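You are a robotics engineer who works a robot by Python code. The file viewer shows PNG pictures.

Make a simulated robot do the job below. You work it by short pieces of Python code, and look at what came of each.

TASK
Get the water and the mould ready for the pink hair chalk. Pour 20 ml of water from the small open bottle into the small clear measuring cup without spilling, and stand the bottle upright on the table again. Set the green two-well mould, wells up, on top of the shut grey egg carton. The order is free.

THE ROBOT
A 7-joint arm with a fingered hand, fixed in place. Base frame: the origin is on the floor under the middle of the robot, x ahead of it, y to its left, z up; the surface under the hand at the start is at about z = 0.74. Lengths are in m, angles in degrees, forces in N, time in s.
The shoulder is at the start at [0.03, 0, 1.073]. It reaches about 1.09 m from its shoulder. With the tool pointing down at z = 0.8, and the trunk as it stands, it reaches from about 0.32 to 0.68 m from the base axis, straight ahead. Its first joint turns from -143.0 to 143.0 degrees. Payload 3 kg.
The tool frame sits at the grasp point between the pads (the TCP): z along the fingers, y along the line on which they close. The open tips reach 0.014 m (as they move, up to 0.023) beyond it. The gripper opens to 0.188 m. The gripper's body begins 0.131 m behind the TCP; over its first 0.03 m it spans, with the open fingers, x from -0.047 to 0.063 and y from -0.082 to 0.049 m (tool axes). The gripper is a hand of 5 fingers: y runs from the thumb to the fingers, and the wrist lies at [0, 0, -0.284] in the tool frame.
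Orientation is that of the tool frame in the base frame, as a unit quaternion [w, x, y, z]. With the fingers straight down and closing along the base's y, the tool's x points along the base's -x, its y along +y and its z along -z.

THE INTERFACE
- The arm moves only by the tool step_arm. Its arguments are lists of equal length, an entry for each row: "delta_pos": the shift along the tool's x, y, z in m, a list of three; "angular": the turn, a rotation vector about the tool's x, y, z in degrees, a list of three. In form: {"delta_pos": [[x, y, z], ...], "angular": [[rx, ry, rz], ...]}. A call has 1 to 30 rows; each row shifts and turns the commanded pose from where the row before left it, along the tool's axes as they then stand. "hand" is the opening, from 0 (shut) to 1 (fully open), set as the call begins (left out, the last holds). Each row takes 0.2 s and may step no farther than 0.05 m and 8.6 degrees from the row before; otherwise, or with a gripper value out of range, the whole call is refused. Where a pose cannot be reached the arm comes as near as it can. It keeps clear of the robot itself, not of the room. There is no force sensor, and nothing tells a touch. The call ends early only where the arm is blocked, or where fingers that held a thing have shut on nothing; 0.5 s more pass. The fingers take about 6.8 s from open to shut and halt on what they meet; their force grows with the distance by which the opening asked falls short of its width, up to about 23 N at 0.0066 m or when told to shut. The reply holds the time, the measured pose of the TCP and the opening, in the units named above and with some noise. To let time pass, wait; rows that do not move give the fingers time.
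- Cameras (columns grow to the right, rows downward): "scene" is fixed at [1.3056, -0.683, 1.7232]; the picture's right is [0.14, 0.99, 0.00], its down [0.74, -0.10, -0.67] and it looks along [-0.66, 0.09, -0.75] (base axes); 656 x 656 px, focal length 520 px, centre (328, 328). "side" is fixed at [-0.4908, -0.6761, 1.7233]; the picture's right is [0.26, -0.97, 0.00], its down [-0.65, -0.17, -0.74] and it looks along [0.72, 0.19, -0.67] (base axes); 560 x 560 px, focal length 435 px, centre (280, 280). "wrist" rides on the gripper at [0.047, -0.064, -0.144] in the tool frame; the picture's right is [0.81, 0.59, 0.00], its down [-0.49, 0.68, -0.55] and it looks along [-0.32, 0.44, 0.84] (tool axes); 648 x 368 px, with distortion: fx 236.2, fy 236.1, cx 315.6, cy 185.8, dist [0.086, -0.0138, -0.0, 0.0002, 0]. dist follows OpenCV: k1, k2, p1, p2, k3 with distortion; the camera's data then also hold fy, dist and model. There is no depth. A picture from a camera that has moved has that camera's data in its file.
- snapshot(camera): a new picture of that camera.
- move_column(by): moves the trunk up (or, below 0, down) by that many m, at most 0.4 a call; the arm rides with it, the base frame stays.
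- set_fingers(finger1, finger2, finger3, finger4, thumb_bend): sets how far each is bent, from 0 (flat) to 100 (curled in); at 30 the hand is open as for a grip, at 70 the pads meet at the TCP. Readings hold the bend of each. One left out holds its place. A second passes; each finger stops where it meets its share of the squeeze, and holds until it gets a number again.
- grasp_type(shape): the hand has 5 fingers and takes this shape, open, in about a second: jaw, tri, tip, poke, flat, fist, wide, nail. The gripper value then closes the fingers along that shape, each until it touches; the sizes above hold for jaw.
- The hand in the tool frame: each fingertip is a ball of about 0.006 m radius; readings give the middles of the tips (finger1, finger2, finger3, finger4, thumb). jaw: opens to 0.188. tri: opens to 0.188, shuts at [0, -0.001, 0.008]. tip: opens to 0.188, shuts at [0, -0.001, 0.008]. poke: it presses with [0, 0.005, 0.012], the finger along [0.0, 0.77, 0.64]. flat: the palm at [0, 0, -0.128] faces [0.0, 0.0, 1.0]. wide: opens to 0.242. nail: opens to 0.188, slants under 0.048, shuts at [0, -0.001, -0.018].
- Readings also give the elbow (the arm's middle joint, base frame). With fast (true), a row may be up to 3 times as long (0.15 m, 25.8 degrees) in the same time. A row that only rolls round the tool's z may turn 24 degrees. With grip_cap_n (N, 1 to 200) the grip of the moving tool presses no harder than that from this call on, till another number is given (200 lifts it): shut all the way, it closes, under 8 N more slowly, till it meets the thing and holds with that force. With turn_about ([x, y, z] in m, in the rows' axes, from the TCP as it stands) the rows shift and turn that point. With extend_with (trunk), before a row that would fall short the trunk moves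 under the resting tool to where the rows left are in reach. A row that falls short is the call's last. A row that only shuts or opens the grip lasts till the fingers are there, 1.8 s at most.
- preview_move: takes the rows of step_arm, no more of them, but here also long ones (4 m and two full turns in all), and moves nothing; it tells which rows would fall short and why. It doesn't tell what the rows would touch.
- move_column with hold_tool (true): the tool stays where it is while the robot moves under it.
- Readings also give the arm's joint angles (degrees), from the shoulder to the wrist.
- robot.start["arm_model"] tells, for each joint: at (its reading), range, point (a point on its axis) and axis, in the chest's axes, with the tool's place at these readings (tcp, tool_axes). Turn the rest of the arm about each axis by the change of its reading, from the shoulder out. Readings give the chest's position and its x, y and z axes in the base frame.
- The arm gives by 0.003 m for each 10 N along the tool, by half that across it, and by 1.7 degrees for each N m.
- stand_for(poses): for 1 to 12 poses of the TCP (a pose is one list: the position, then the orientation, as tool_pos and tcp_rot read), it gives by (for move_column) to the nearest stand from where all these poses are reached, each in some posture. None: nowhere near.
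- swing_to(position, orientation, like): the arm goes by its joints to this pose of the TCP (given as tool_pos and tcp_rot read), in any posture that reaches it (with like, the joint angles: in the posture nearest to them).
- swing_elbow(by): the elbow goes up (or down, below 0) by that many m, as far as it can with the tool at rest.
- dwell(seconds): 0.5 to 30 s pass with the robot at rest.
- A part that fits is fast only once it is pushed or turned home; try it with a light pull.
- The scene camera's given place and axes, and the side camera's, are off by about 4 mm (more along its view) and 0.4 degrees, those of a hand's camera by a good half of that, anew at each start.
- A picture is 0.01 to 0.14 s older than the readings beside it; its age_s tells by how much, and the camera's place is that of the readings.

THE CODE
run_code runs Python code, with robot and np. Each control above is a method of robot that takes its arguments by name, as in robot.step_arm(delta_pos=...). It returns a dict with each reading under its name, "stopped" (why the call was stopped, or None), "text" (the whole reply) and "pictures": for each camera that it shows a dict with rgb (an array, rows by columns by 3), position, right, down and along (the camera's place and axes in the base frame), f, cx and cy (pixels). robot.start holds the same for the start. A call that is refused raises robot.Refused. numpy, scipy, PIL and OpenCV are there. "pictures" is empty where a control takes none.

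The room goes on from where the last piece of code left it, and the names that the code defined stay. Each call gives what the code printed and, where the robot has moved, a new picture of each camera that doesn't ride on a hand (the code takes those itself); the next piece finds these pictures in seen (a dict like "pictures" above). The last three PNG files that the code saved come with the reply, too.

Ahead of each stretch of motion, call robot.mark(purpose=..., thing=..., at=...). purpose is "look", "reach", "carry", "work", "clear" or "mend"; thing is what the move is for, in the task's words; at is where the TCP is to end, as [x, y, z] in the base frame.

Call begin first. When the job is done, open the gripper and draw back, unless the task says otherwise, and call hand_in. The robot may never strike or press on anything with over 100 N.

Request:
begin()

```text
The code runs in /workdir/runs/start0.
time: 0.0
tool_pos: [0.3674, -0.269, 1.024]
tcp_rot: [0.001, -0.001, 1.0, 0.0]
opening: 0.1878
shape: jaw
bend: [30.0, 30.0, 30.0, 30.0, 30.0]
fingertips: [[0.0955, -0.0308, 0.0075], [0.0587, 0.0811, 0.0084], [-0.0592, 0.0809, 0.007], [-0.0954, -0.0314, 0.0086], [-0.0009, -0.1, 0.0077]]
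joint angles: [30.3, 8.9, 9.6, 24.0, -20.3, 19.3, -118.1]
elbow: [0.2293, -0.1921, 1.4744]
trunk travel left (down, up): [-0.181, 0.309]
chest position: [0.0004, -0.0002, 1.158]
chest axes: [[1.0, 0.0, 0.0], [0.0, 1.0, 0.0], [0.0, 0.0, 1.0]]
at 0 s; pictures: scene, side
```

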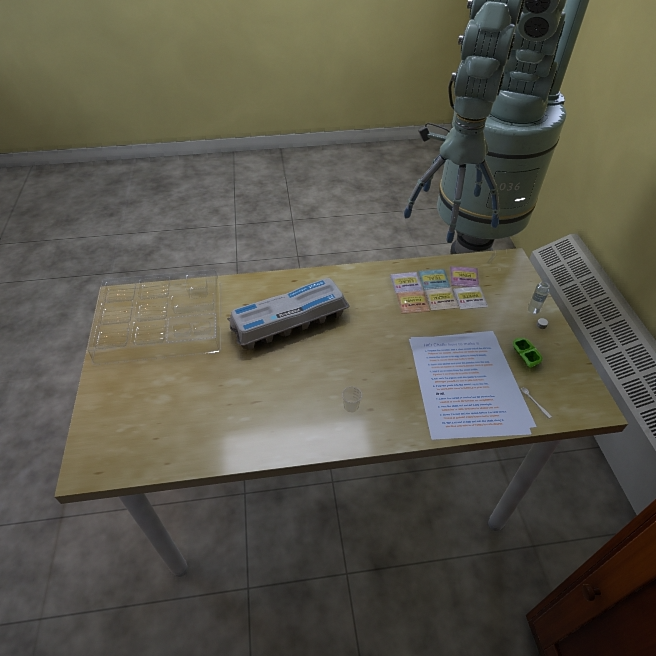

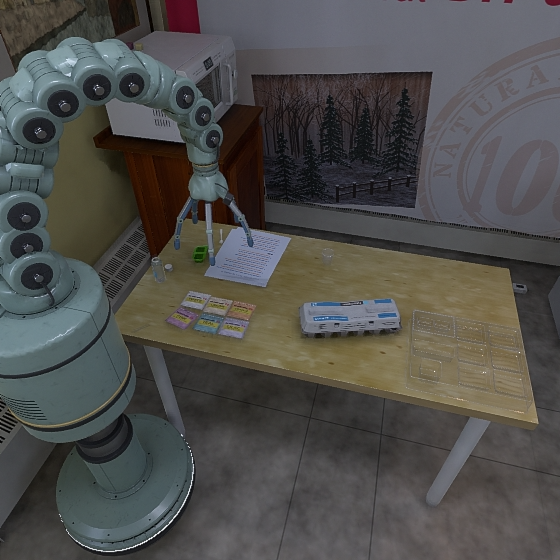

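```python
import numpy as np, cv2
from PIL import Image
S=robot.start
print(S.keys())
print(S['arm_model'])
for k,v in S['pictures'].items(): print(k,{a:b for a,b in v.items() if a!='rgb'})
def crop(p,box,s,name):
    im=Image.fromarray(p['rgb'] if isinstance(p,dict) else p).crop(box)
    im=im.resize((im.width*s,im.height*s),Image.BICUBIC); im.save(name)
crop(S['pictures']['scene'],(480,260,600,430),7,'a.png')
crop(S['pictures']['side'],(130,215,250,305),9,'b.png')
w=robot.snapshot(camera='wrist')
print(w['text'])
pw=w['pictures']['wrist']; print({a:b for a,b in pw.items() if a!='rgb'})
crop(pw,(0,0,648,368),2,'c.png')
```

```text
dict_keys(['stopped', 'text', 'time', 'tool_pos', 'tcp_rot', 'opening', 'shape', 'bend', 'fingertips', 'joint angles', 'elbow', 'trunk travel left (down, up)', 'chest position', 'chest axes', 'pictures', 'arm_model'])
{'at': [30.31, 8.86, 9.58, 23.96, -20.26, 19.31, -118.05], 'range': [[-141.0, 141.0], [-24.0, 37.0], [-36.0, 36.0], [-17.0, 37.0], [-164.0, 164.0], [-39.0, 39.0], [-172.0, 172.0]], 'point': [[0.03, 0.0, -0.085], [0.054, -0.014, 0.1176], [0.0954, -0.0499, 0.2253], [0.2286, -0.1945, 0.3166], [0.2739, -0.2186, 0.2844], [0.3672, -0.2683, 0.1499], [0.3672, -0.2683, 0.0899]], 'axis': [[0.0, 0.0, -1.0], [1.514, 2.5899, 0.0], [1.544, -0.9026, -0.8952], [2.414, 2.9657, 1.1736], [0.7478, -0.3986, -0.531], [1.4111, 2.6474, -0.0001], [0.0, 0.0, -1.0]], 'slides': [False, False, False, False, False, False, False], 'tcp': [0.3671, -0.2683, -0.1339], 'tool_axes': [[-1.0, 0.0001, 0.0], [0.0001, 1.0, 0.0], [0.0, 0.0, -1.0]]}
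scene {'position': array([ 1.3056, -0.683 ,  1.7232]), 'right': array([0.137 , 0.9906, 0.    ]), 'down': array([ 0.7384, -0.1021, -0.6666]), 'along': array([-0.6603,  0.0913, -0.7454]), 'f': 520.2, 'cx': 328.0, 'cy': 328.0, 'age_s': 0.065}
wrist {'position': array([ 0.3201, -0.3334,  1.1655]), 'right': array([-8.091e-01,  5.878e-01,  1.000e-04]), 'down': array([0.493 , 0.6785, 0.5446]), 'along': array([ 0.32  ,  0.4407, -0.8387]), 'f': 236.2, 'cx': 315.6, 'cy': 185.8, 'fy': 236.1, 'dist': array([ 0.086 , -0.0138, -0.    ,  0.0002,  0.    ]), 'model': 'radial', 'age_s': 0.066}
side {'position': array([-0.4908, -0.6761,  1.7233]), 'right': array([ 0.2571, -0.9664,  0.    ]), 'down': array([-0.6492, -0.1727, -0.7408]), 'along': array([ 0.7159,  0.1904, -0.6718]), 'f': 434.7, 'cx': 280.0, 'cy': 280.0, 'age_s': 0.063}
taken
{'position': array([ 0.3201, -0.3334,  1.1655]), 'right': array([-8.091e-01,  5.878e-01,  1.000e-04]), 'down': array([0.493 , 0.6785, 0.5446]), 'along': array([ 0.32  ,  0.4407, -0.8387]), 'f': 236.2, 'cx': 315.6, 'cy': 185.8, 'fy': 236.1, 'dist': array([ 0.086 , -0.0138, -0.    ,  0.0002,  0.    ]), 'model': 'radial', 'age_s': 0.066}
at 0 s; pictures: a.png, b.png, c.png
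```

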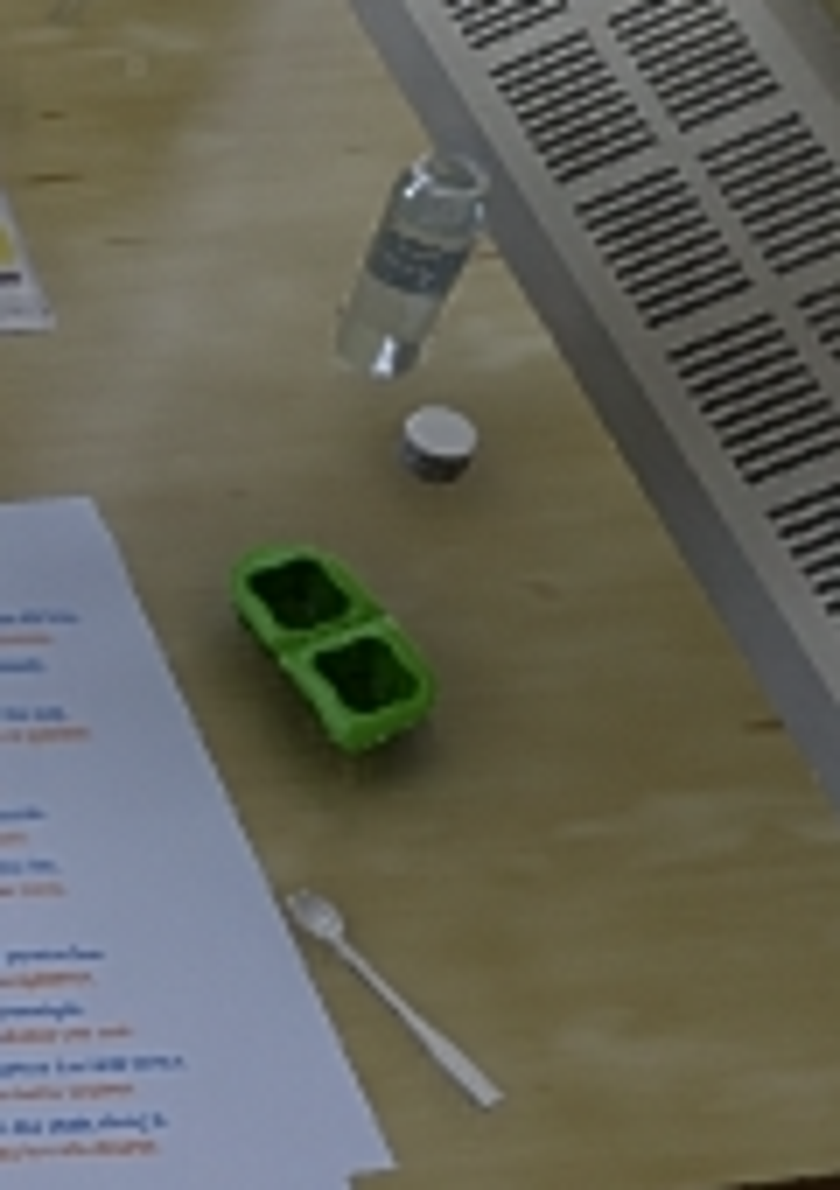

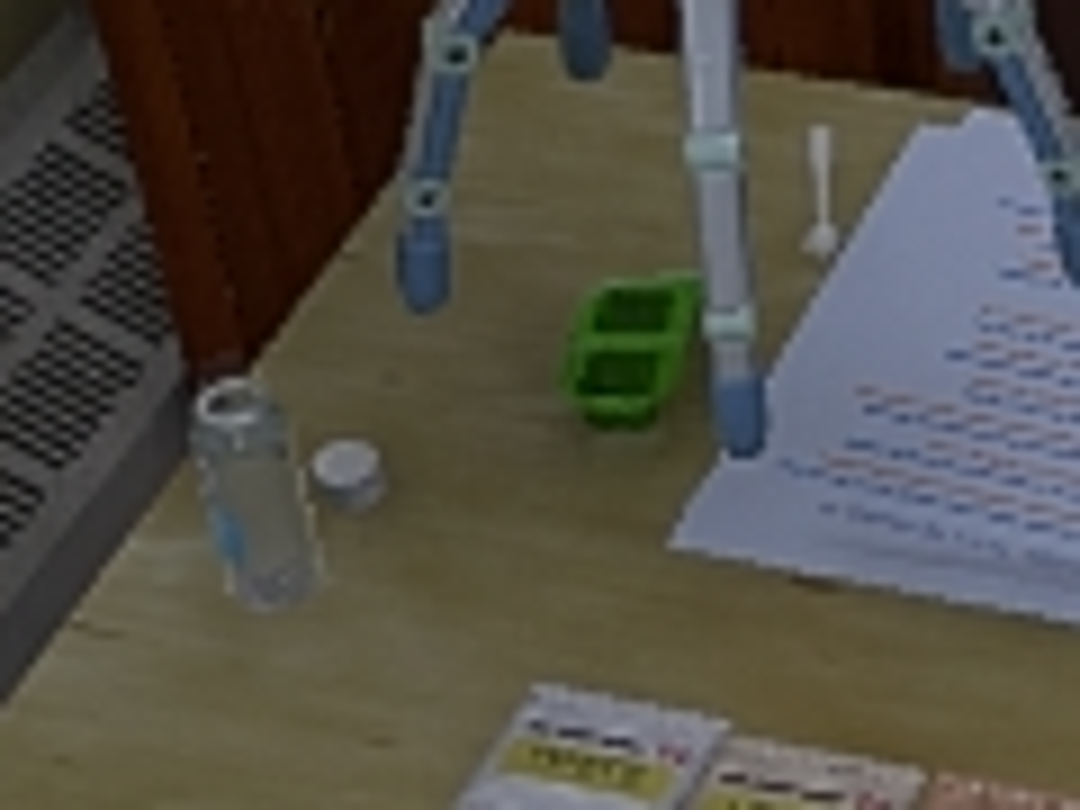

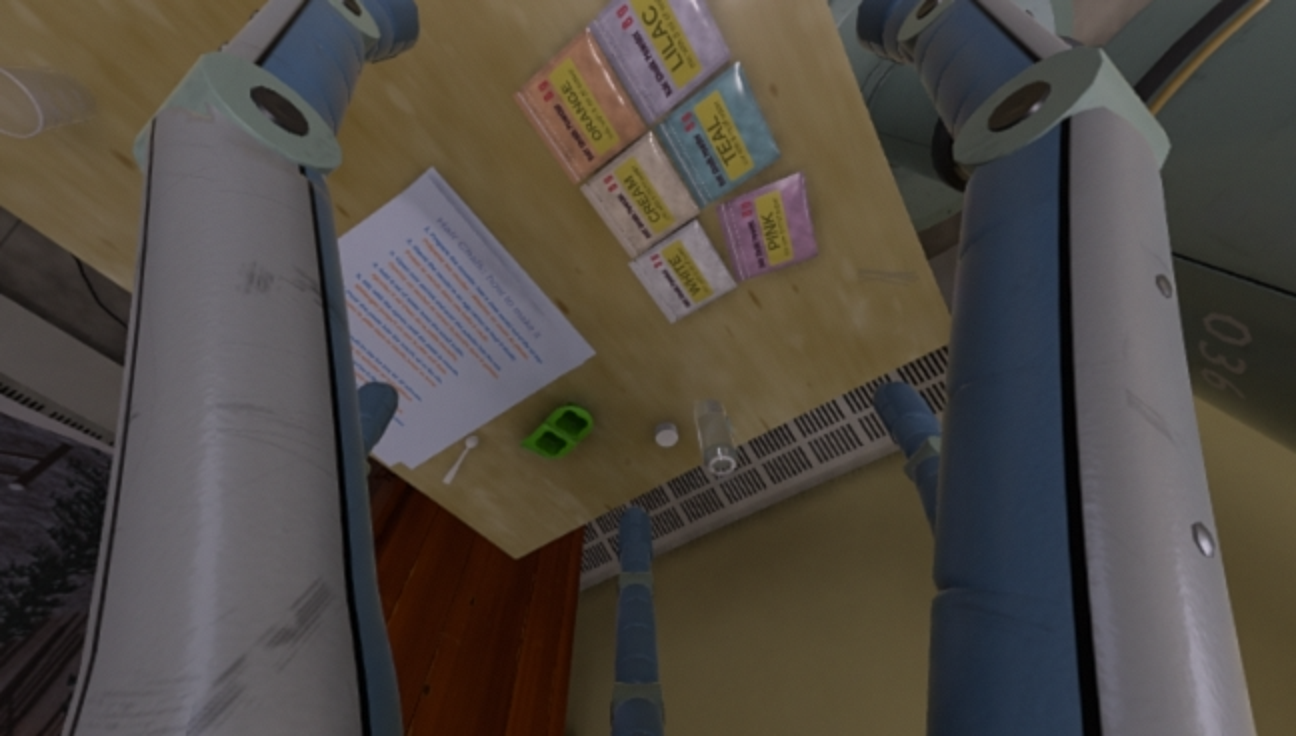

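```python
def avg(cam,n=8):
    ps=[robot.snapshot(camera=cam)['pictures'][cam] for _ in range(n)]
    p=dict(ps[-1]); p['rgb']=np.clip(np.mean([q['rgb'].astype(float) for q in ps],0)+.5,0,255).astype(np.uint8)
    for k in ('position','right','down','along'): p[k]=np.mean([q[k] for q in ps],0)
    return p
sc0=avg('scene');sd0=avg('side');w0=avg('wrist')
def ray(p,u,v):
    if 'dist' in p:
        K=np.array([[p['f'],0,p['cx']],[0,p.get('fy',p['f']),p['cy']],[0,0,1]])
        x,y=cv2.undistortPointsIter(np.array([[[u,v]]],float),K,np.array(p['dist']),None,None,(3,100,1e-10))[0,0]
    else: x,y=(u-p['cx'])/p['f'],(v-p['cy'])/p['f']
    d=x*p['right']+y*p['down']+p['along']; return np.array(p['position']),d/np.linalg.norm(d)
def onz(p,u,v,z=0.74):
    o,d=ray(p,u,v); return o+d*(z-o[2])/d[2]
def proj(p,X):
    X=np.atleast_2d(X)-p['position']; c=np.stack([X@p['right'],X@p['down'],X@p['along']],1)
    K=np.array([[p['f'],0,p['cx']],[0,p.get('fy',p['f']),p['cy']],[0,0,1]])
    return cv2.projectPoints(c,np.zeros(3),np.zeros(3),K,np.array(p.get('dist',np.zeros(5))))[0][:,0]
def tri(*obs):
    A=np.zeros((3,3));b=np.zeros(3);R=[]
    for p,u,v in obs:
        o,d=ray(p,u,v);M=np.eye(3)-np.outer(d,d);A+=M;b+=M@o;R.append((o,M))
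    X=np.linalg.solve(A,b); return X.round(4),[round(float(np.linalg.norm(M@(X-o))),4) for o,M in R]
def zoom(p,box,s,gain=1,pts=None,off=0):
    im=Image.fromarray(p['rgb']).crop(box); im=np.array(im.resize((im.width*s,im.height*s),Image.BICUBIC)).astype(float)
    im=np.ascontiguousarray(np.clip((im-off)*gain,0,255).astype(np.uint8))
    if pts is not None:
        for q in proj(p,pts): cv2.circle(im,(int(round((q[0]-box[0])*s)),int(round((q[1]-box[1])*s))),1,(255,0,0),-1)
    return im
def save(name,*ims):
    h=max(i.shape[0] for i in ims)
    Image.fromarray(np.hstack([np.pad(i,((0,h-i.shape[0]),(0,0),(0,0))) for i in ims])).save(name)
save('a.png',zoom(sc0,(332,378,372,418),14,2.5,off=50),zoom(sd0,(308,238,348,278),14,2.5,off=50))
save('b.png',zoom(sc0,(220,265,360,365),8,1.4))
save('c.png',zoom(sd0,(285,280,415,350),9,1.4))
```

```text
at 0 s; pictures: a.png, b.png, c.png
```

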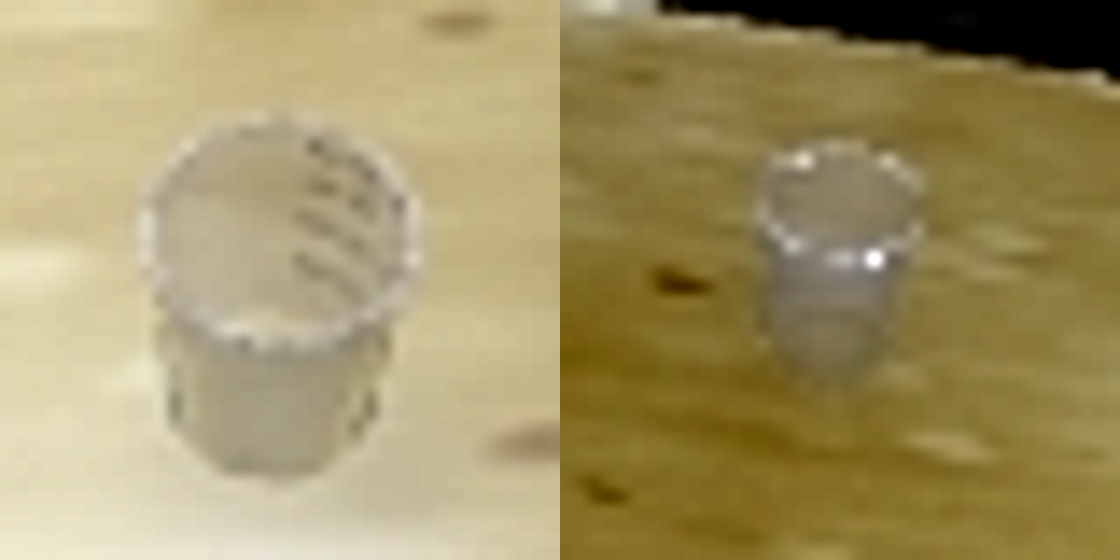

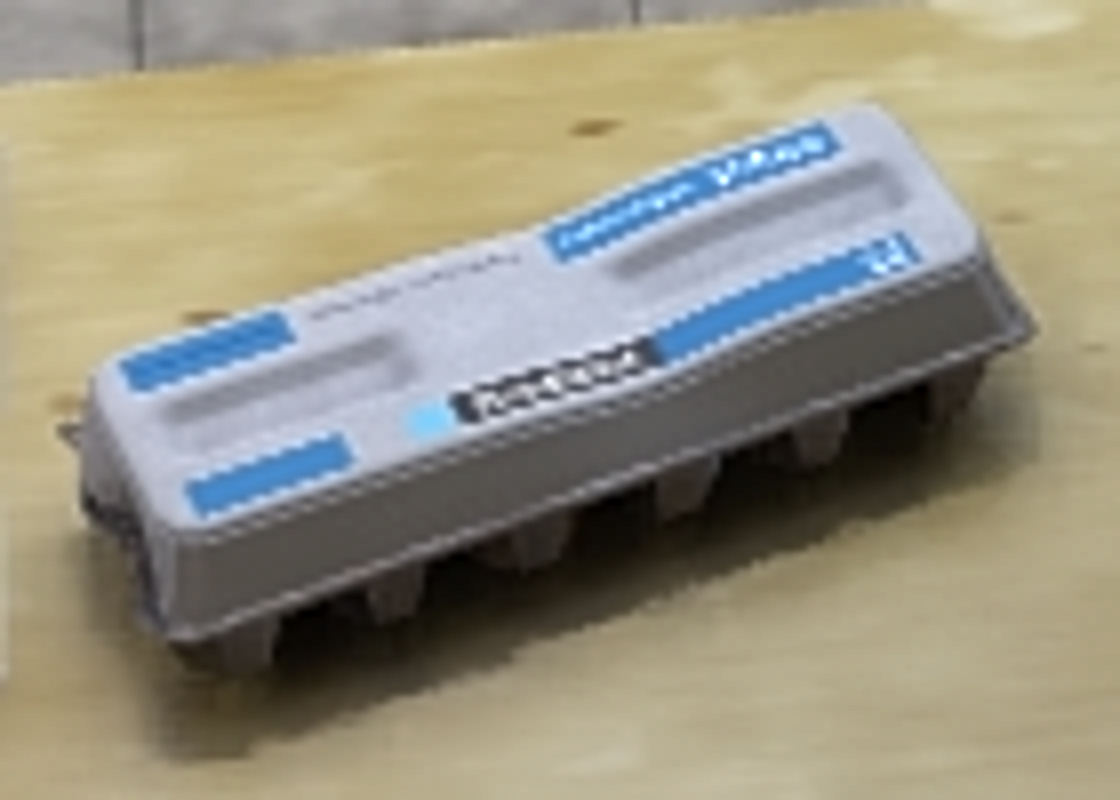

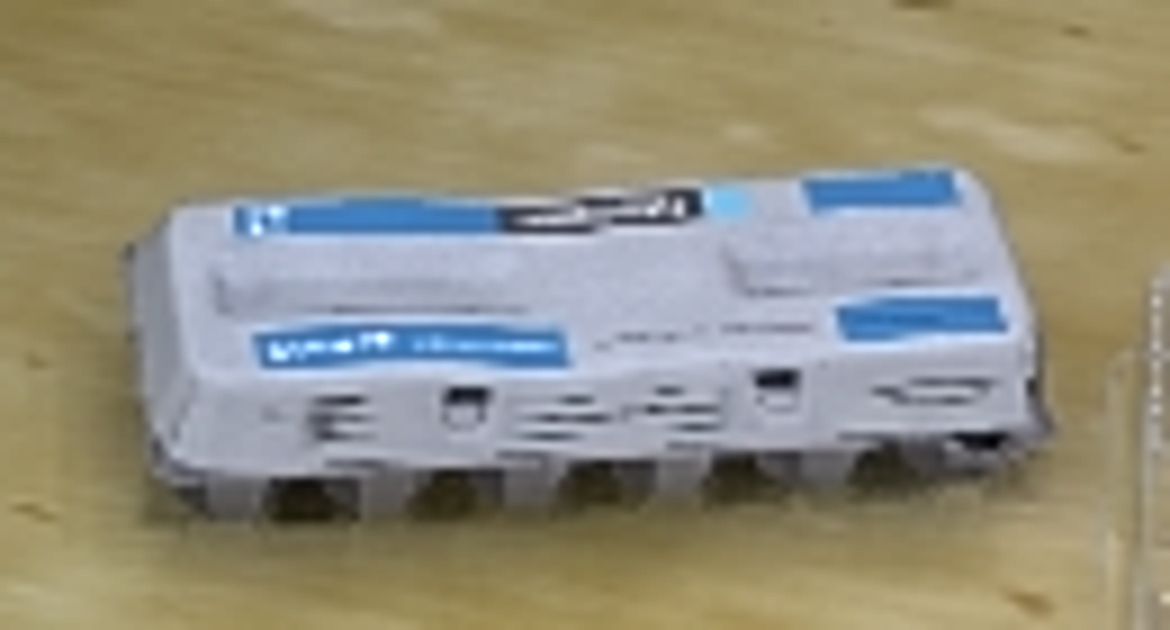

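```python
print('cup rim',tri((sc0,332+281/14,378+232/14),(sd0,308+281/14,238+203/14)))
print('bottle top',tri((sc0,480+452/7,260+172/7),(sd0,130+232/9,215+402/9),(w0,723/2,465/2)))
print('cap top',tri((sc0,480+440/7,260+430/7),(sd0,130+347/9,215+462/9),(w0,667/2,437/2)))
print('spoon end',tri((sc0,480+492/7,260+1102/7),(sd0,130+820/9,215+128/9),(w0,446/2,482/2)))
print('paper corner',tri((sc0,480+92/7,260+497/7),(sd0,130+668/9,215+545/9),(w0,595/2,353/2)))
print('white corner',tri((sc0,480+55/7,260+328/7),(sd0,130+535/9,215+683/9),(w0,673/2,322/2)))
print('well1',tri((sc0,480+298/7,260+592/7),(sd0,130+618/9,215+374/9),(w0,571/2,423/2)))
print('well2',tri((sc0,480+367/7,260+675/7),(sd0,130+636/9,215+309/9),(w0,549/2,442/2)))
print('carton lblue',tri((sc0,220+430/8,265+418/8),(sd0,285+726/9,280+203/9)))
print('carton blue1',tri((sc0,220+268/8,265+475/8),(sd0,285+881/9,280+191/9)))
print('carton blue2',tri((sc0,220+207/8,265+352/8),(sd0,285+920/9,280+317/9)))
print('carton 12',tri((sc0,220+885/8,265+258/8),(sd0,285+265/9,280+220/9)))
print('carton blue3 end',tri((sc0,220+549/8,265+247/8),(sd0,285+568/9,280+348/9)))
print('carton blue3 end2',tri((sc0,220+833/8,265+135/8),(sd0,285+256/9,280+350/9)))
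save('a.png',zoom(sc0,(520,275,560,335),16,2.5,off=30),zoom(sd0,(142,248,182,293),16,2.8,off=20))
save('b.png',zoom(w0,(320,190,380,250),14,2.5,off=20))
save('c.png',zoom(w0,(255,192,305,242),12,2.5),zoom(w0,(0,22,55,77),11,2.5,off=30))
```

```text
cup rim (array([ 0.6783, -0.5397,  0.7924]), [0.0042, 0.0042])
bottle top (array([ 0.4432, -0.0178,  0.8322]), [0.0032, 0.0055, 0.0041])
cap top (array([ 0.4994, -0.022 ,  0.7581]), [0.0036, 0.0062, 0.0045])
spoon end (array([ 0.7643, -0.1133,  0.7458]), [0.0042, 0.0072, 0.0041])
paper corner (array([ 0.5021, -0.1502,  0.7439]), [0.0032, 0.0059, 0.0042])
white corner (array([ 0.4177, -0.1336,  0.7447]), [0.0048, 0.0069, 0.0051])
well1 (array([ 0.5699, -0.1045,  0.7634]), [0.0038, 0.0062, 0.0036])
well2 (array([ 0.6084, -0.0964,  0.7634]), [0.0031, 0.0071, 0.0048])
carton lblue (array([ 0.448 , -0.6915,  0.8136]), [0.0038, 0.0038])
carton blue1 (array([ 0.4657, -0.7401,  0.8147]), [0.004, 0.004])
carton blue2 (array([ 0.4122, -0.7567,  0.8142]), [0.0036, 0.0036])
carton 12 (array([ 0.3999, -0.5474,  0.8146]), [0.0039, 0.0039])
carton blue3 end (array([ 0.3752, -0.6502,  0.8085]), [0.0034, 0.0034])
carton blue3 end2 (array([ 0.3429, -0.5561,  0.8147]), [0.0038, 0.0038])
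at 0 s; pictures: a.png, b.png, c.png
```

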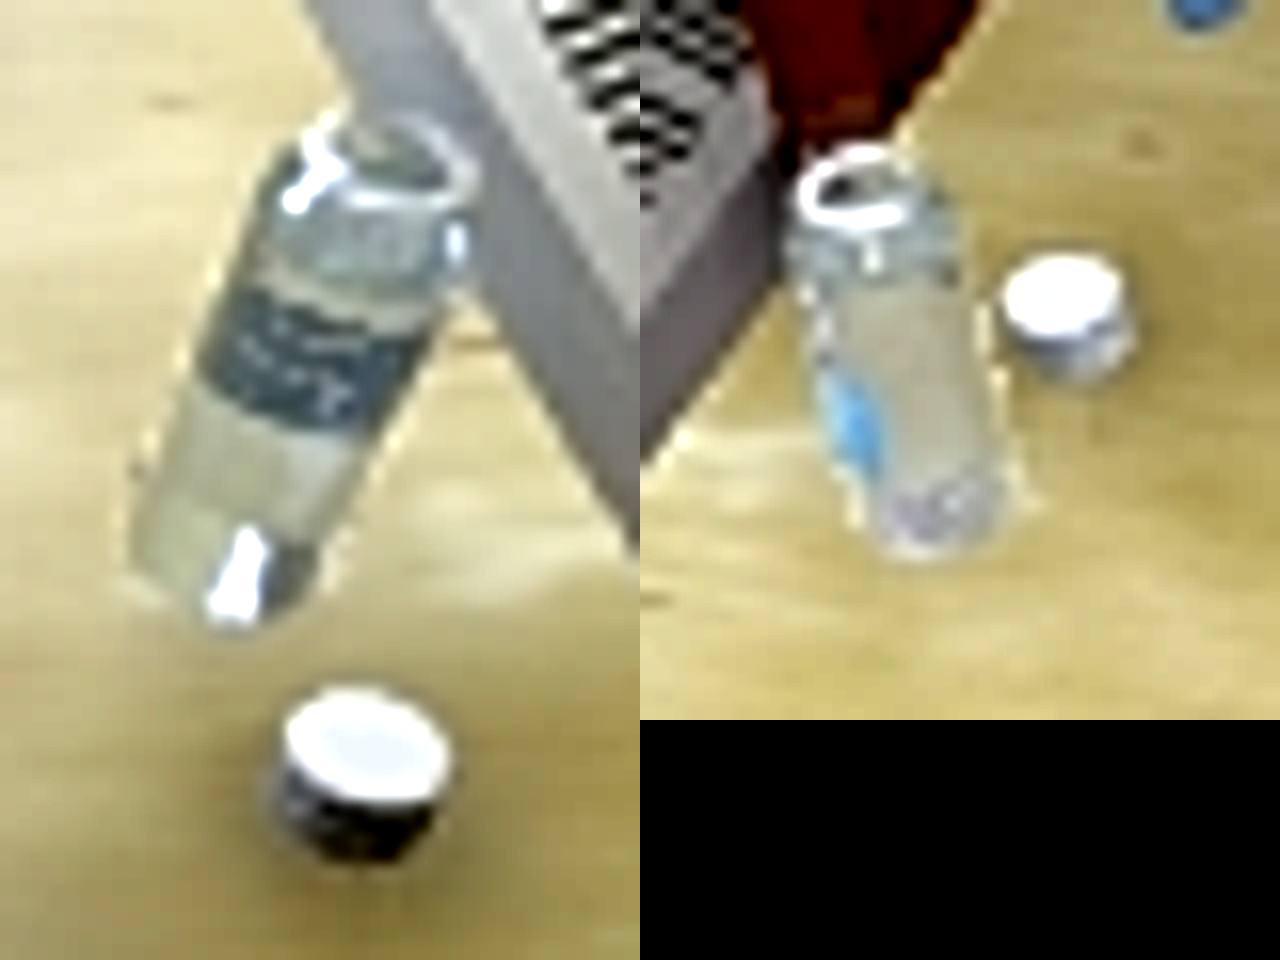

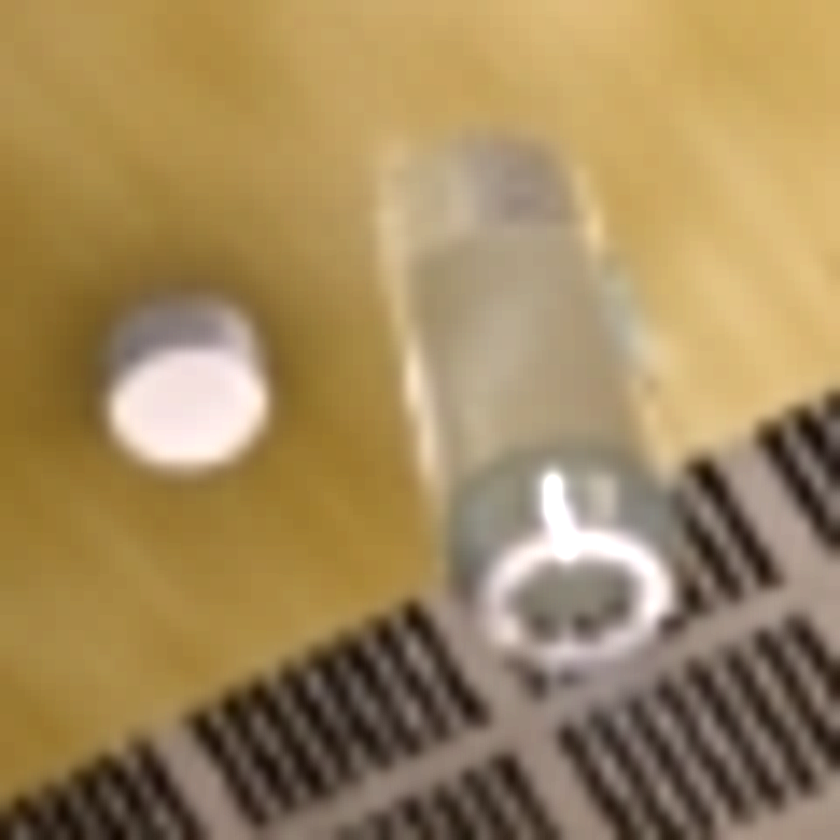

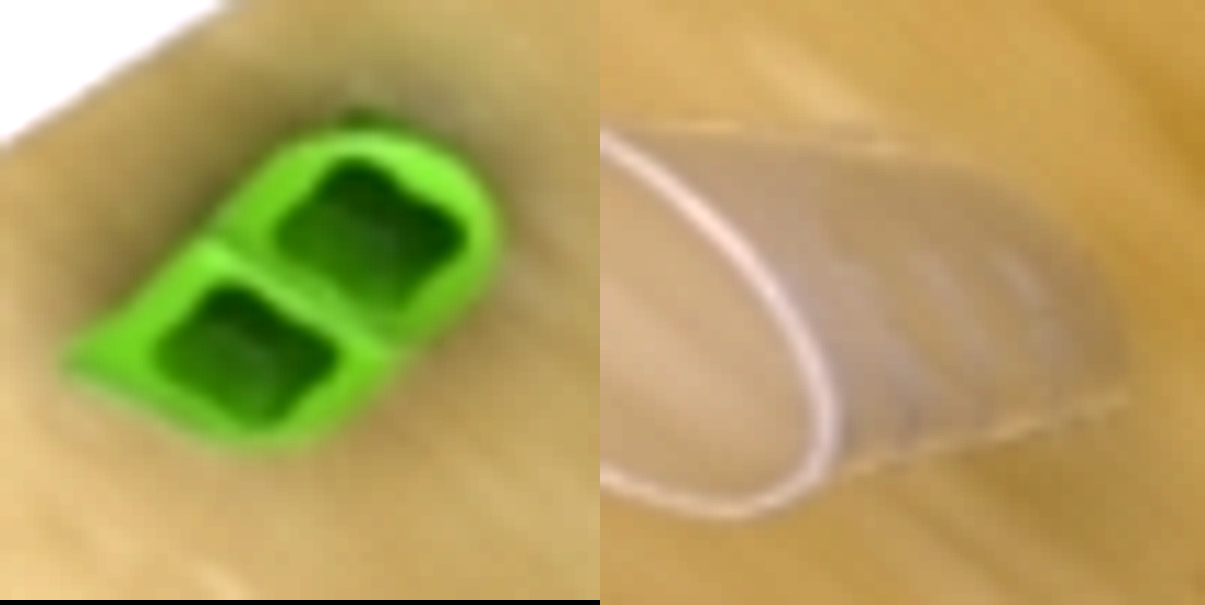

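```python
from scipy.spatial.transform import Rotation as Rot, Slerp
def Rq(q): return Rot.from_quat([q[1],q[2],q[3],q[0]]).as_matrix()
def qR(R):
    x,y,z,w=Rot.from_matrix(R).as_quat(); return [float(w),float(x),float(y),float(z)]
P0=np.array([0.3671,-0.2683,1.0241]);R0=np.diag([-1.,1,-1])
tips0=np.array([[0.0951,-0.0309,0.008],[0.0588,0.0809,0.008],[-0.0588,0.0809,0.008],[-0.0951,-0.0309,0.008],[0,-0.1,0.008]])
T0=P0+tips0@R0.T
save('a.png',zoom(sc0,(395,170,515,255),9,2,T0))
save('b.png',zoom(sd0,(165,200,265,275),11,2,T0))
def rect(p,x0,x1,y0,y1,z,res=0.001):
    xs=np.arange(x1,x0,-res);ys=np.arange(y1,y0,-res)
    Y,X=np.meshgrid(ys,xs); P=np.stack([X,Y,np.full_like(X,z)],-1).reshape(-1,3)
    uv=proj(p,P).reshape(len(xs),len(ys),2).astype(np.float32)-0.5
    return cv2.remap(p['rgb'],uv[...,0],uv[...,1],cv2.INTER_CUBIC)
save('c.png',rect(sc0,0.3,0.52,-0.82,-0.5,0.8145,0.0005),rect(sd0,0.3,0.52,-0.82,-0.5,0.8145,0.0005))
print(R0.T@(w0['position']-P0),R0.T@w0['right'],R0.T@w0['down'],R0.T@w0['along'])
print(proj(w0,T0))
```

```text
[ 0.047  -0.0651 -0.1414] [ 8.091e-01  5.878e-01 -1.000e-04] [-0.493   0.6785 -0.5446] [-0.32    0.4407  0.8387]
[[432.76366102  23.34365539]
 [439.47493406 201.22618446]
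 [315.81887864 260.20573904]
 [192.41371404 201.24018004]
 [199.43498971  23.4085937 ]]
at 0 s; pictures: a.png, b.png, c.png
```

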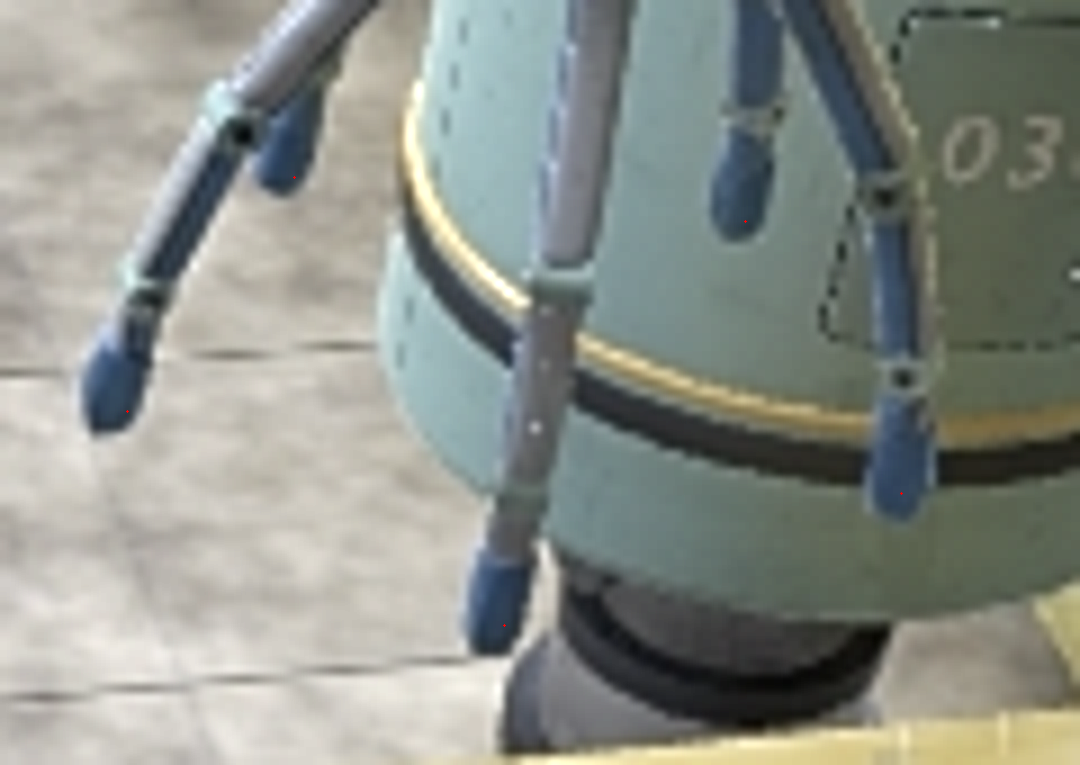

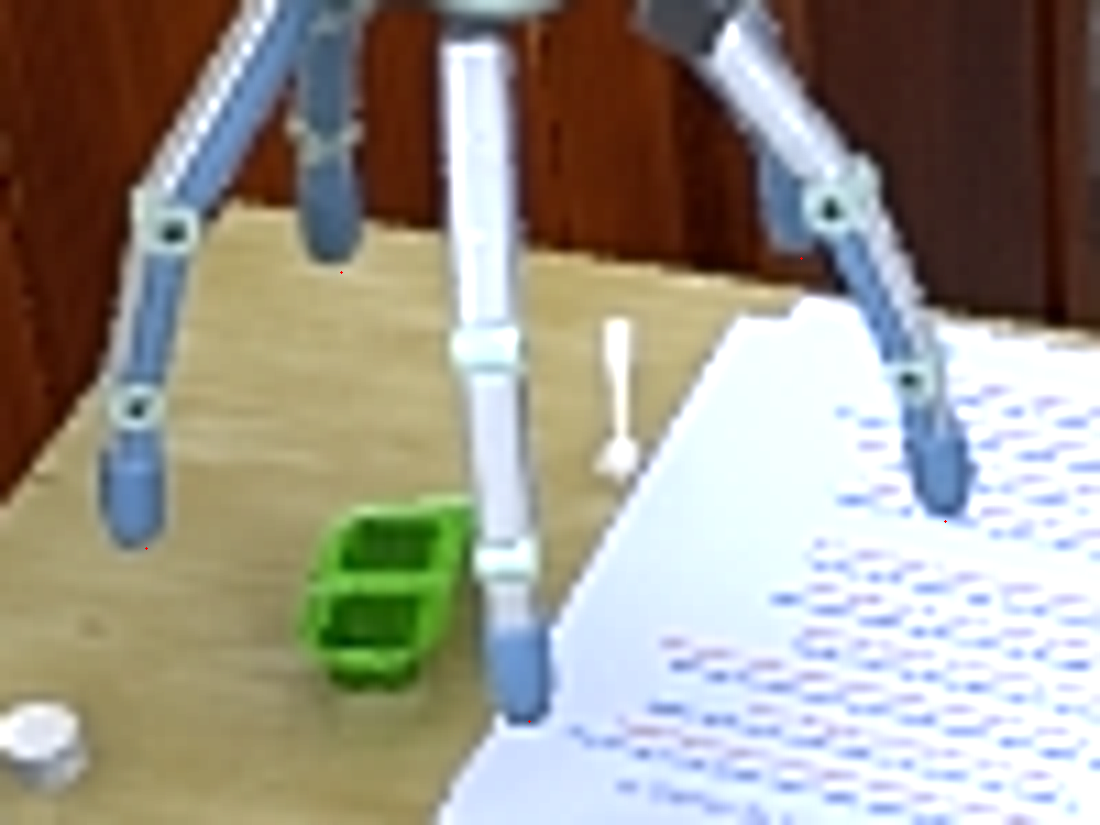

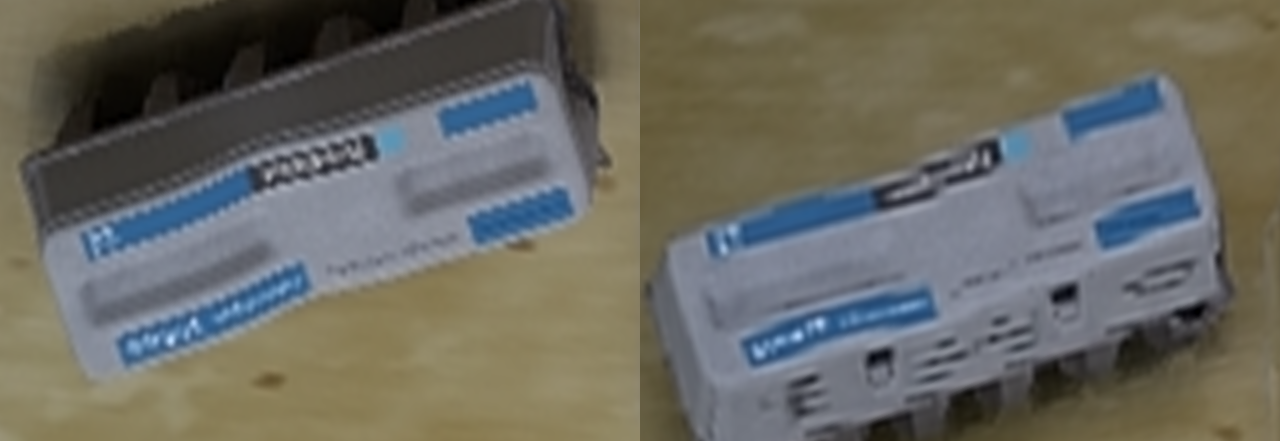

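```python
from scipy.optimize import least_squares
sc0['cam']='scene';sd0['cam']='side';w0['cam']='wrist'
CAL={'scene':np.zeros(6),'side':np.zeros(6),'wrist':np.zeros(6)}
def cor(p,cal=None):
    c=(cal or CAL)[p['cam']]; M=np.stack([p['right'],p['down'],p['along']],1)
    U,_,Vt=np.linalg.svd(M);M=U@Vt
    M2=M@Rot.from_rotvec(c[3:]).as_matrix(); q=dict(p)
    q['position']=p['position']+M@c[:3]; q['right'],q['down'],q['along']=M2.T; return q
KN=[] # known points
for i,(x,y) in enumerate([(283,174),(738,220),(898,497),(493,630),(108,411)]): KN.append((sc0,395+x/9,170+y/9,T0[i],0.5))
for i,(x,y) in enumerate([(522,699),(132,522),(331,240),(791,226),(942,491)]): KN.append((sd0,165+x/11,200+y/11,T0[i],0.5))
FP={
'cup':[(sc0,332+281/14,378+232/14),(sd0,308+281/14,238+203/14)],
'btop':[(sc0,520+395/16,275+160/16),(sd0,142+220/16,248+187/16),(w0,320+577/14,190+598/14)],
'cap':[(sc0,520+366/16,275+745/16),(sd0,142+423/16,248+294/16),(w0,320+188/14,190+407/14)],
'spoon':[(sc0,480+492/7,260+1102/7),(sd0,130+820/9,215+128/9),(w0,446/2,482/2)],
'T paper':[(sc0,480+92/7,260+497/7),(sd0,130+668/9,215+545/9),(w0,595/2,353/2)],
'white':[(sc0,480+55/7,260+328/7),(sd0,130+535/9,215+683/9),(w0,673/2,322/2)],
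'well1':[(sc0,480+298/7,260+592/7),(sd0,130+618/9,215+374/9),(w0,255+370/12,192+236/12)],
'well2':[(sc0,480+367/7,260+675/7),(sd0,130+636/9,215+309/9),(w0,255+247/12,192+358/12)],
'lblue':[(sc0,220+430/8,265+418/8),(sd0,285+726/9,280+203/9)],
'blue1':[(sc0,220+268/8,265+475/8),(sd0,285+881/9,280+191/9)],
'blue2':[(sc0,220+207/8,265+352/8),(sd0,285+920/9,280+317/9)],
'c12':[(sc0,220+885/8,265+258/8),(sd0,285+265/9,280+220/9)],
'b3e':[(sc0,220+549/8,265+247/8),(sd0,285+568/9,280+348/9)],
'b3e2':[(sc0,220+833/8,265+135/8),(sd0,285+256/9,280+350/9)],
'blk':[(sc0,220+660/8,265+350/8),(sd0,285+499/9,280+220/9)],
}
def BA(verbose=True):
    global CAL,ZT,PT
    names=list(FP); X0=np.concatenate([np.zeros(18),[0.74]]+[tri(*FP[n])[0] for n in names])
    sig=np.concatenate([[.003,.003,.005]+[np.radians(.3)]*3]*2+[[.002,.002,.003]+[np.radians(.22)]*3])
    def f(x):
        cal={'scene':x[:6],'side':x[6:12],'wrist':x[12:18]}; r=list(x[:18]/sig)+[(x[18]-0.74)/0.005]
        cache={}
        def C(p):
            if id(p) not in cache: cache[id(p)]=cor(p,cal)
            return cache[id(p)]
        for p,u,v,X,s in KN: r+=list((proj(C(p),X)[0]-[u,v])/s)
        for i,n in enumerate(names):
            X=x[19+3*i:22+3*i]
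            for p,u,v in FP[n]: r+=list((proj(C(p),X)[0]-[u,v])/(0.7 if p['cam']=='wrist' else 0.35))
            if n.startswith('T '): r.append((X[2]-x[18])/0.0005)
        return np.array(r)
    s=least_squares(f,X0,x_scale=0.003,loss='soft_l1',f_scale=2); x=s.x
    CAL={'scene':x[:6],'side':x[6:12],'wrist':x[12:18]};ZT=x[18];PT={n:x[19+3*i:22+3*i] for i,n in enumerate(names)}
    print('rms',np.sqrt(np.mean(s.fun**2)),'ZT',ZT)
    for k,c in CAL.items(): print(k,(c[:3]*1000).round(1),np.degrees(c[3:]).round(2))
    if verbose:
        for n in names: print(n,PT[n].round(4),[round(float(np.linalg.norm(proj(cor(p),PT[n])[0]-[u,v])),1) for p,u,v in FP[n]])
BA()
def Rz(a): return Rot.from_euler('z',a,degrees=True).as_matrix()
def Rdown(yaw): return Rz(yaw)@R0
def Rside(az,th):
    t=np.radians(th); z=np.array([np.cos(t),0,-np.sin(t)]); y=np.array([-np.sin(t),0,-np.cos(t)])
    return Rz(az)@np.stack([np.cross(y,z),y,z],1)
def tilt(azp,al):
    a=np.radians(azp); return Rot.from_rotvec(np.radians(al)*np.array([-np.sin(a),np.cos(a),0])).as_matrix()
def sf(*poses):
    r=robot.stand_for(poses=[list(map(float,p))+qR(R) for p,R in poses]); return r['text']
print(sf(([0.589,-0.1,0.76],Rdown(12))))
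print(sf(([0.41,-0.665,0.83],Rdown(-60))))
for az in (45,60,75,90):
    for th in (15,25,35): print(az,th,sf(([0.443,-0.018,0.797],Rside(az,th))))
for az in (-60,-40,-20,0,20):
  for psi in (-50,50):
    print('pour',az,psi,sf(*[([0.66,-0.53,0.82],tilt(az+psi,al)@Rside(az,25)) for al in (30,60,90)]))
```

```text
rms 0.42336197890874766 ZT 0.7411212230564226
scene [ 2.1 -1.2  6.9] [ 0.01  0.1  -0.06]
side [-0.2  0.5  1.9] [-0.32  0.08  0.11]
wrist [-0.9  1.1  3. ] [-0.07 -0.06  0.02]
cup [ 0.6726 -0.5388  0.7865] [0.0, 0.0]
btop [ 0.4434 -0.0171  0.829 ] [0.1, 0.2, 0.2]
cap [ 0.4989 -0.0214  0.7555] [0.0, 0.1, 0.2]
spoon [ 0.7617 -0.1137  0.7437] [0.1, 0.2, 0.3]
T paper [ 0.5009 -0.1493  0.7411] [0.2, 0.1, 0.6]
white [ 0.4171 -0.1326  0.7413] [0.2, 0.4, 0.6]
well1 [ 0.5683 -0.1042  0.7609] [0.1, 0.1, 0.3]
well2 [ 0.6065 -0.0955  0.7612] [0.0, 0.1, 0.3]
lblue [ 0.4423 -0.6903  0.8084] [0.0, 0.0]
blue1 [ 0.4597 -0.739   0.8094] [0.1, 0.1]
blue2 [ 0.4064 -0.7554  0.8091] [0.0, 0.0]
c12 [ 0.395  -0.5462  0.8098] [0.0, 0.0]
b3e [ 0.3699 -0.6489  0.8037] [0.1, 0.1]
b3e2 [ 0.3381 -0.5548  0.8101] [0.0, 0.0]
blk [ 0.4197 -0.6192  0.8044] [0.1, 0.1]
by: 0.0
by: None
45 15 by: 0.0
45 25 by: 0.0
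45 35 by: 0.0
60 15 by: 0.0
60 25 by: 0.0
60 35 by: 0.0
75 15 by: 0.0
75 25 by: 0.0
75 35 by: 0.0
90 15 by: -0.1
90 25 by: 0.0
90 35 by: 0.0
pour -60 -50 by: None
pour -60 50 by: None
pour -40 -50 by: None
pour -40 50 by: None
pour -20 -50 by: None
pour -20 50 by: None
pour 0 -50 by: None
pour 0 50 by: 0.0
pour 20 -50 by: None
pour 20 50 by: None
at 0 s; pictures: scene, side
```

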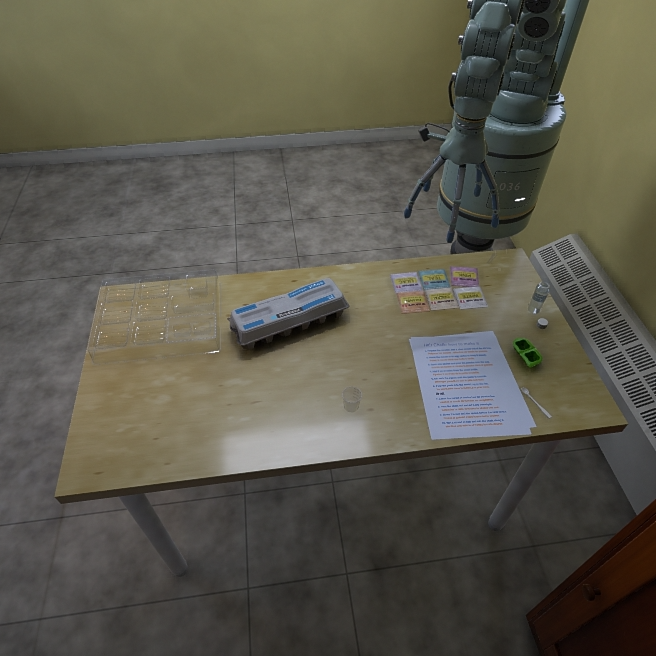

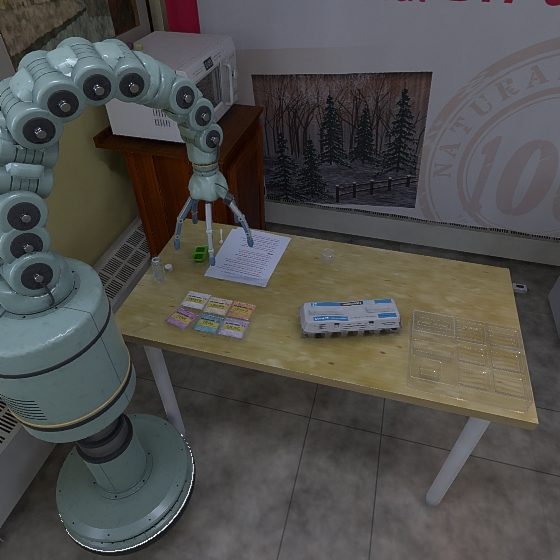

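```python
Rlean=lambda yaw,az,t: tilt(az,-t)@Rdown(yaw)
print(Rlean(0,0,20)[:,2])
for t in (8,11,14,17,20,23,26):
    print(t,sf(([0.402,-0.660,0.822],Rlean(-71,-65,t))),sf(([0.402,-0.660,0.87],Rlean(-71,-65,t))))
cur=[P0.copy(),R0.copy()]
def rows(poses,start=None):
    p,R=start or cur; dp=[];an=[]
    for q,Q in poses:
        dp.append((R.T@(np.array(q)-p)).tolist()); an.append(np.degrees(Rot.from_matrix(R.T@Q).as_rotvec()).tolist()); p,R=np.array(q),Q
    return dict(delta_pos=dp,angular=an)
r=robot.preview_move(**rows([([0.589,-0.1,0.85],Rlean(12,12,20)),([0.589,-0.1,0.76],Rlean(12,12,20)),([0.589,-0.1,0.86],Rlean(12,12,20)),([0.402,-0.66,0.87],Rlean(-71,-71,20)),([0.402,-0.66,0.82],Rlean(-71,-71,20))]))
print(r)
save('a.png',zoom(sd0,(0,20,270,320),4,1.5))
save('b.png',zoom(sd0,(165,150,265,275),8,1.5),zoom(sc0,(395,110,515,255),7,1.7))
```

```text
[ 0.34202014  0.         -0.93969262]
8 by: None by: None
11 by: None by: None
14 by: None by: None
17 by: None by: None
20 by: 0.0 by: 0.0
23 by: 0.0 by: 0.0
26 by: 0.0 by: 0.0
{'stopped': None, 'text': 'every row is in reach\nfingertips at the last pose, as now bent (base frame): [[0.344, -0.588, 0.78], [0.461, -0.584, 0.792], [0.497, -0.689, 0.833], [0.403, -0.757, 0.845], [0.308, -0.695, 0.812]]', 'every row is in reach': '', 'fingertips at the last pose, as now bent (base frame)': [[0.344, -0.588, 0.78], [0.461, -0.584, 0.792], [0.497, -0.689, 0.833], [0.403, -0.757, 0.845], [0.308, -0.695, 0.812]], 'pictures': {}}
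at 0 s; pictures: scene, side, a.png, b.png
```

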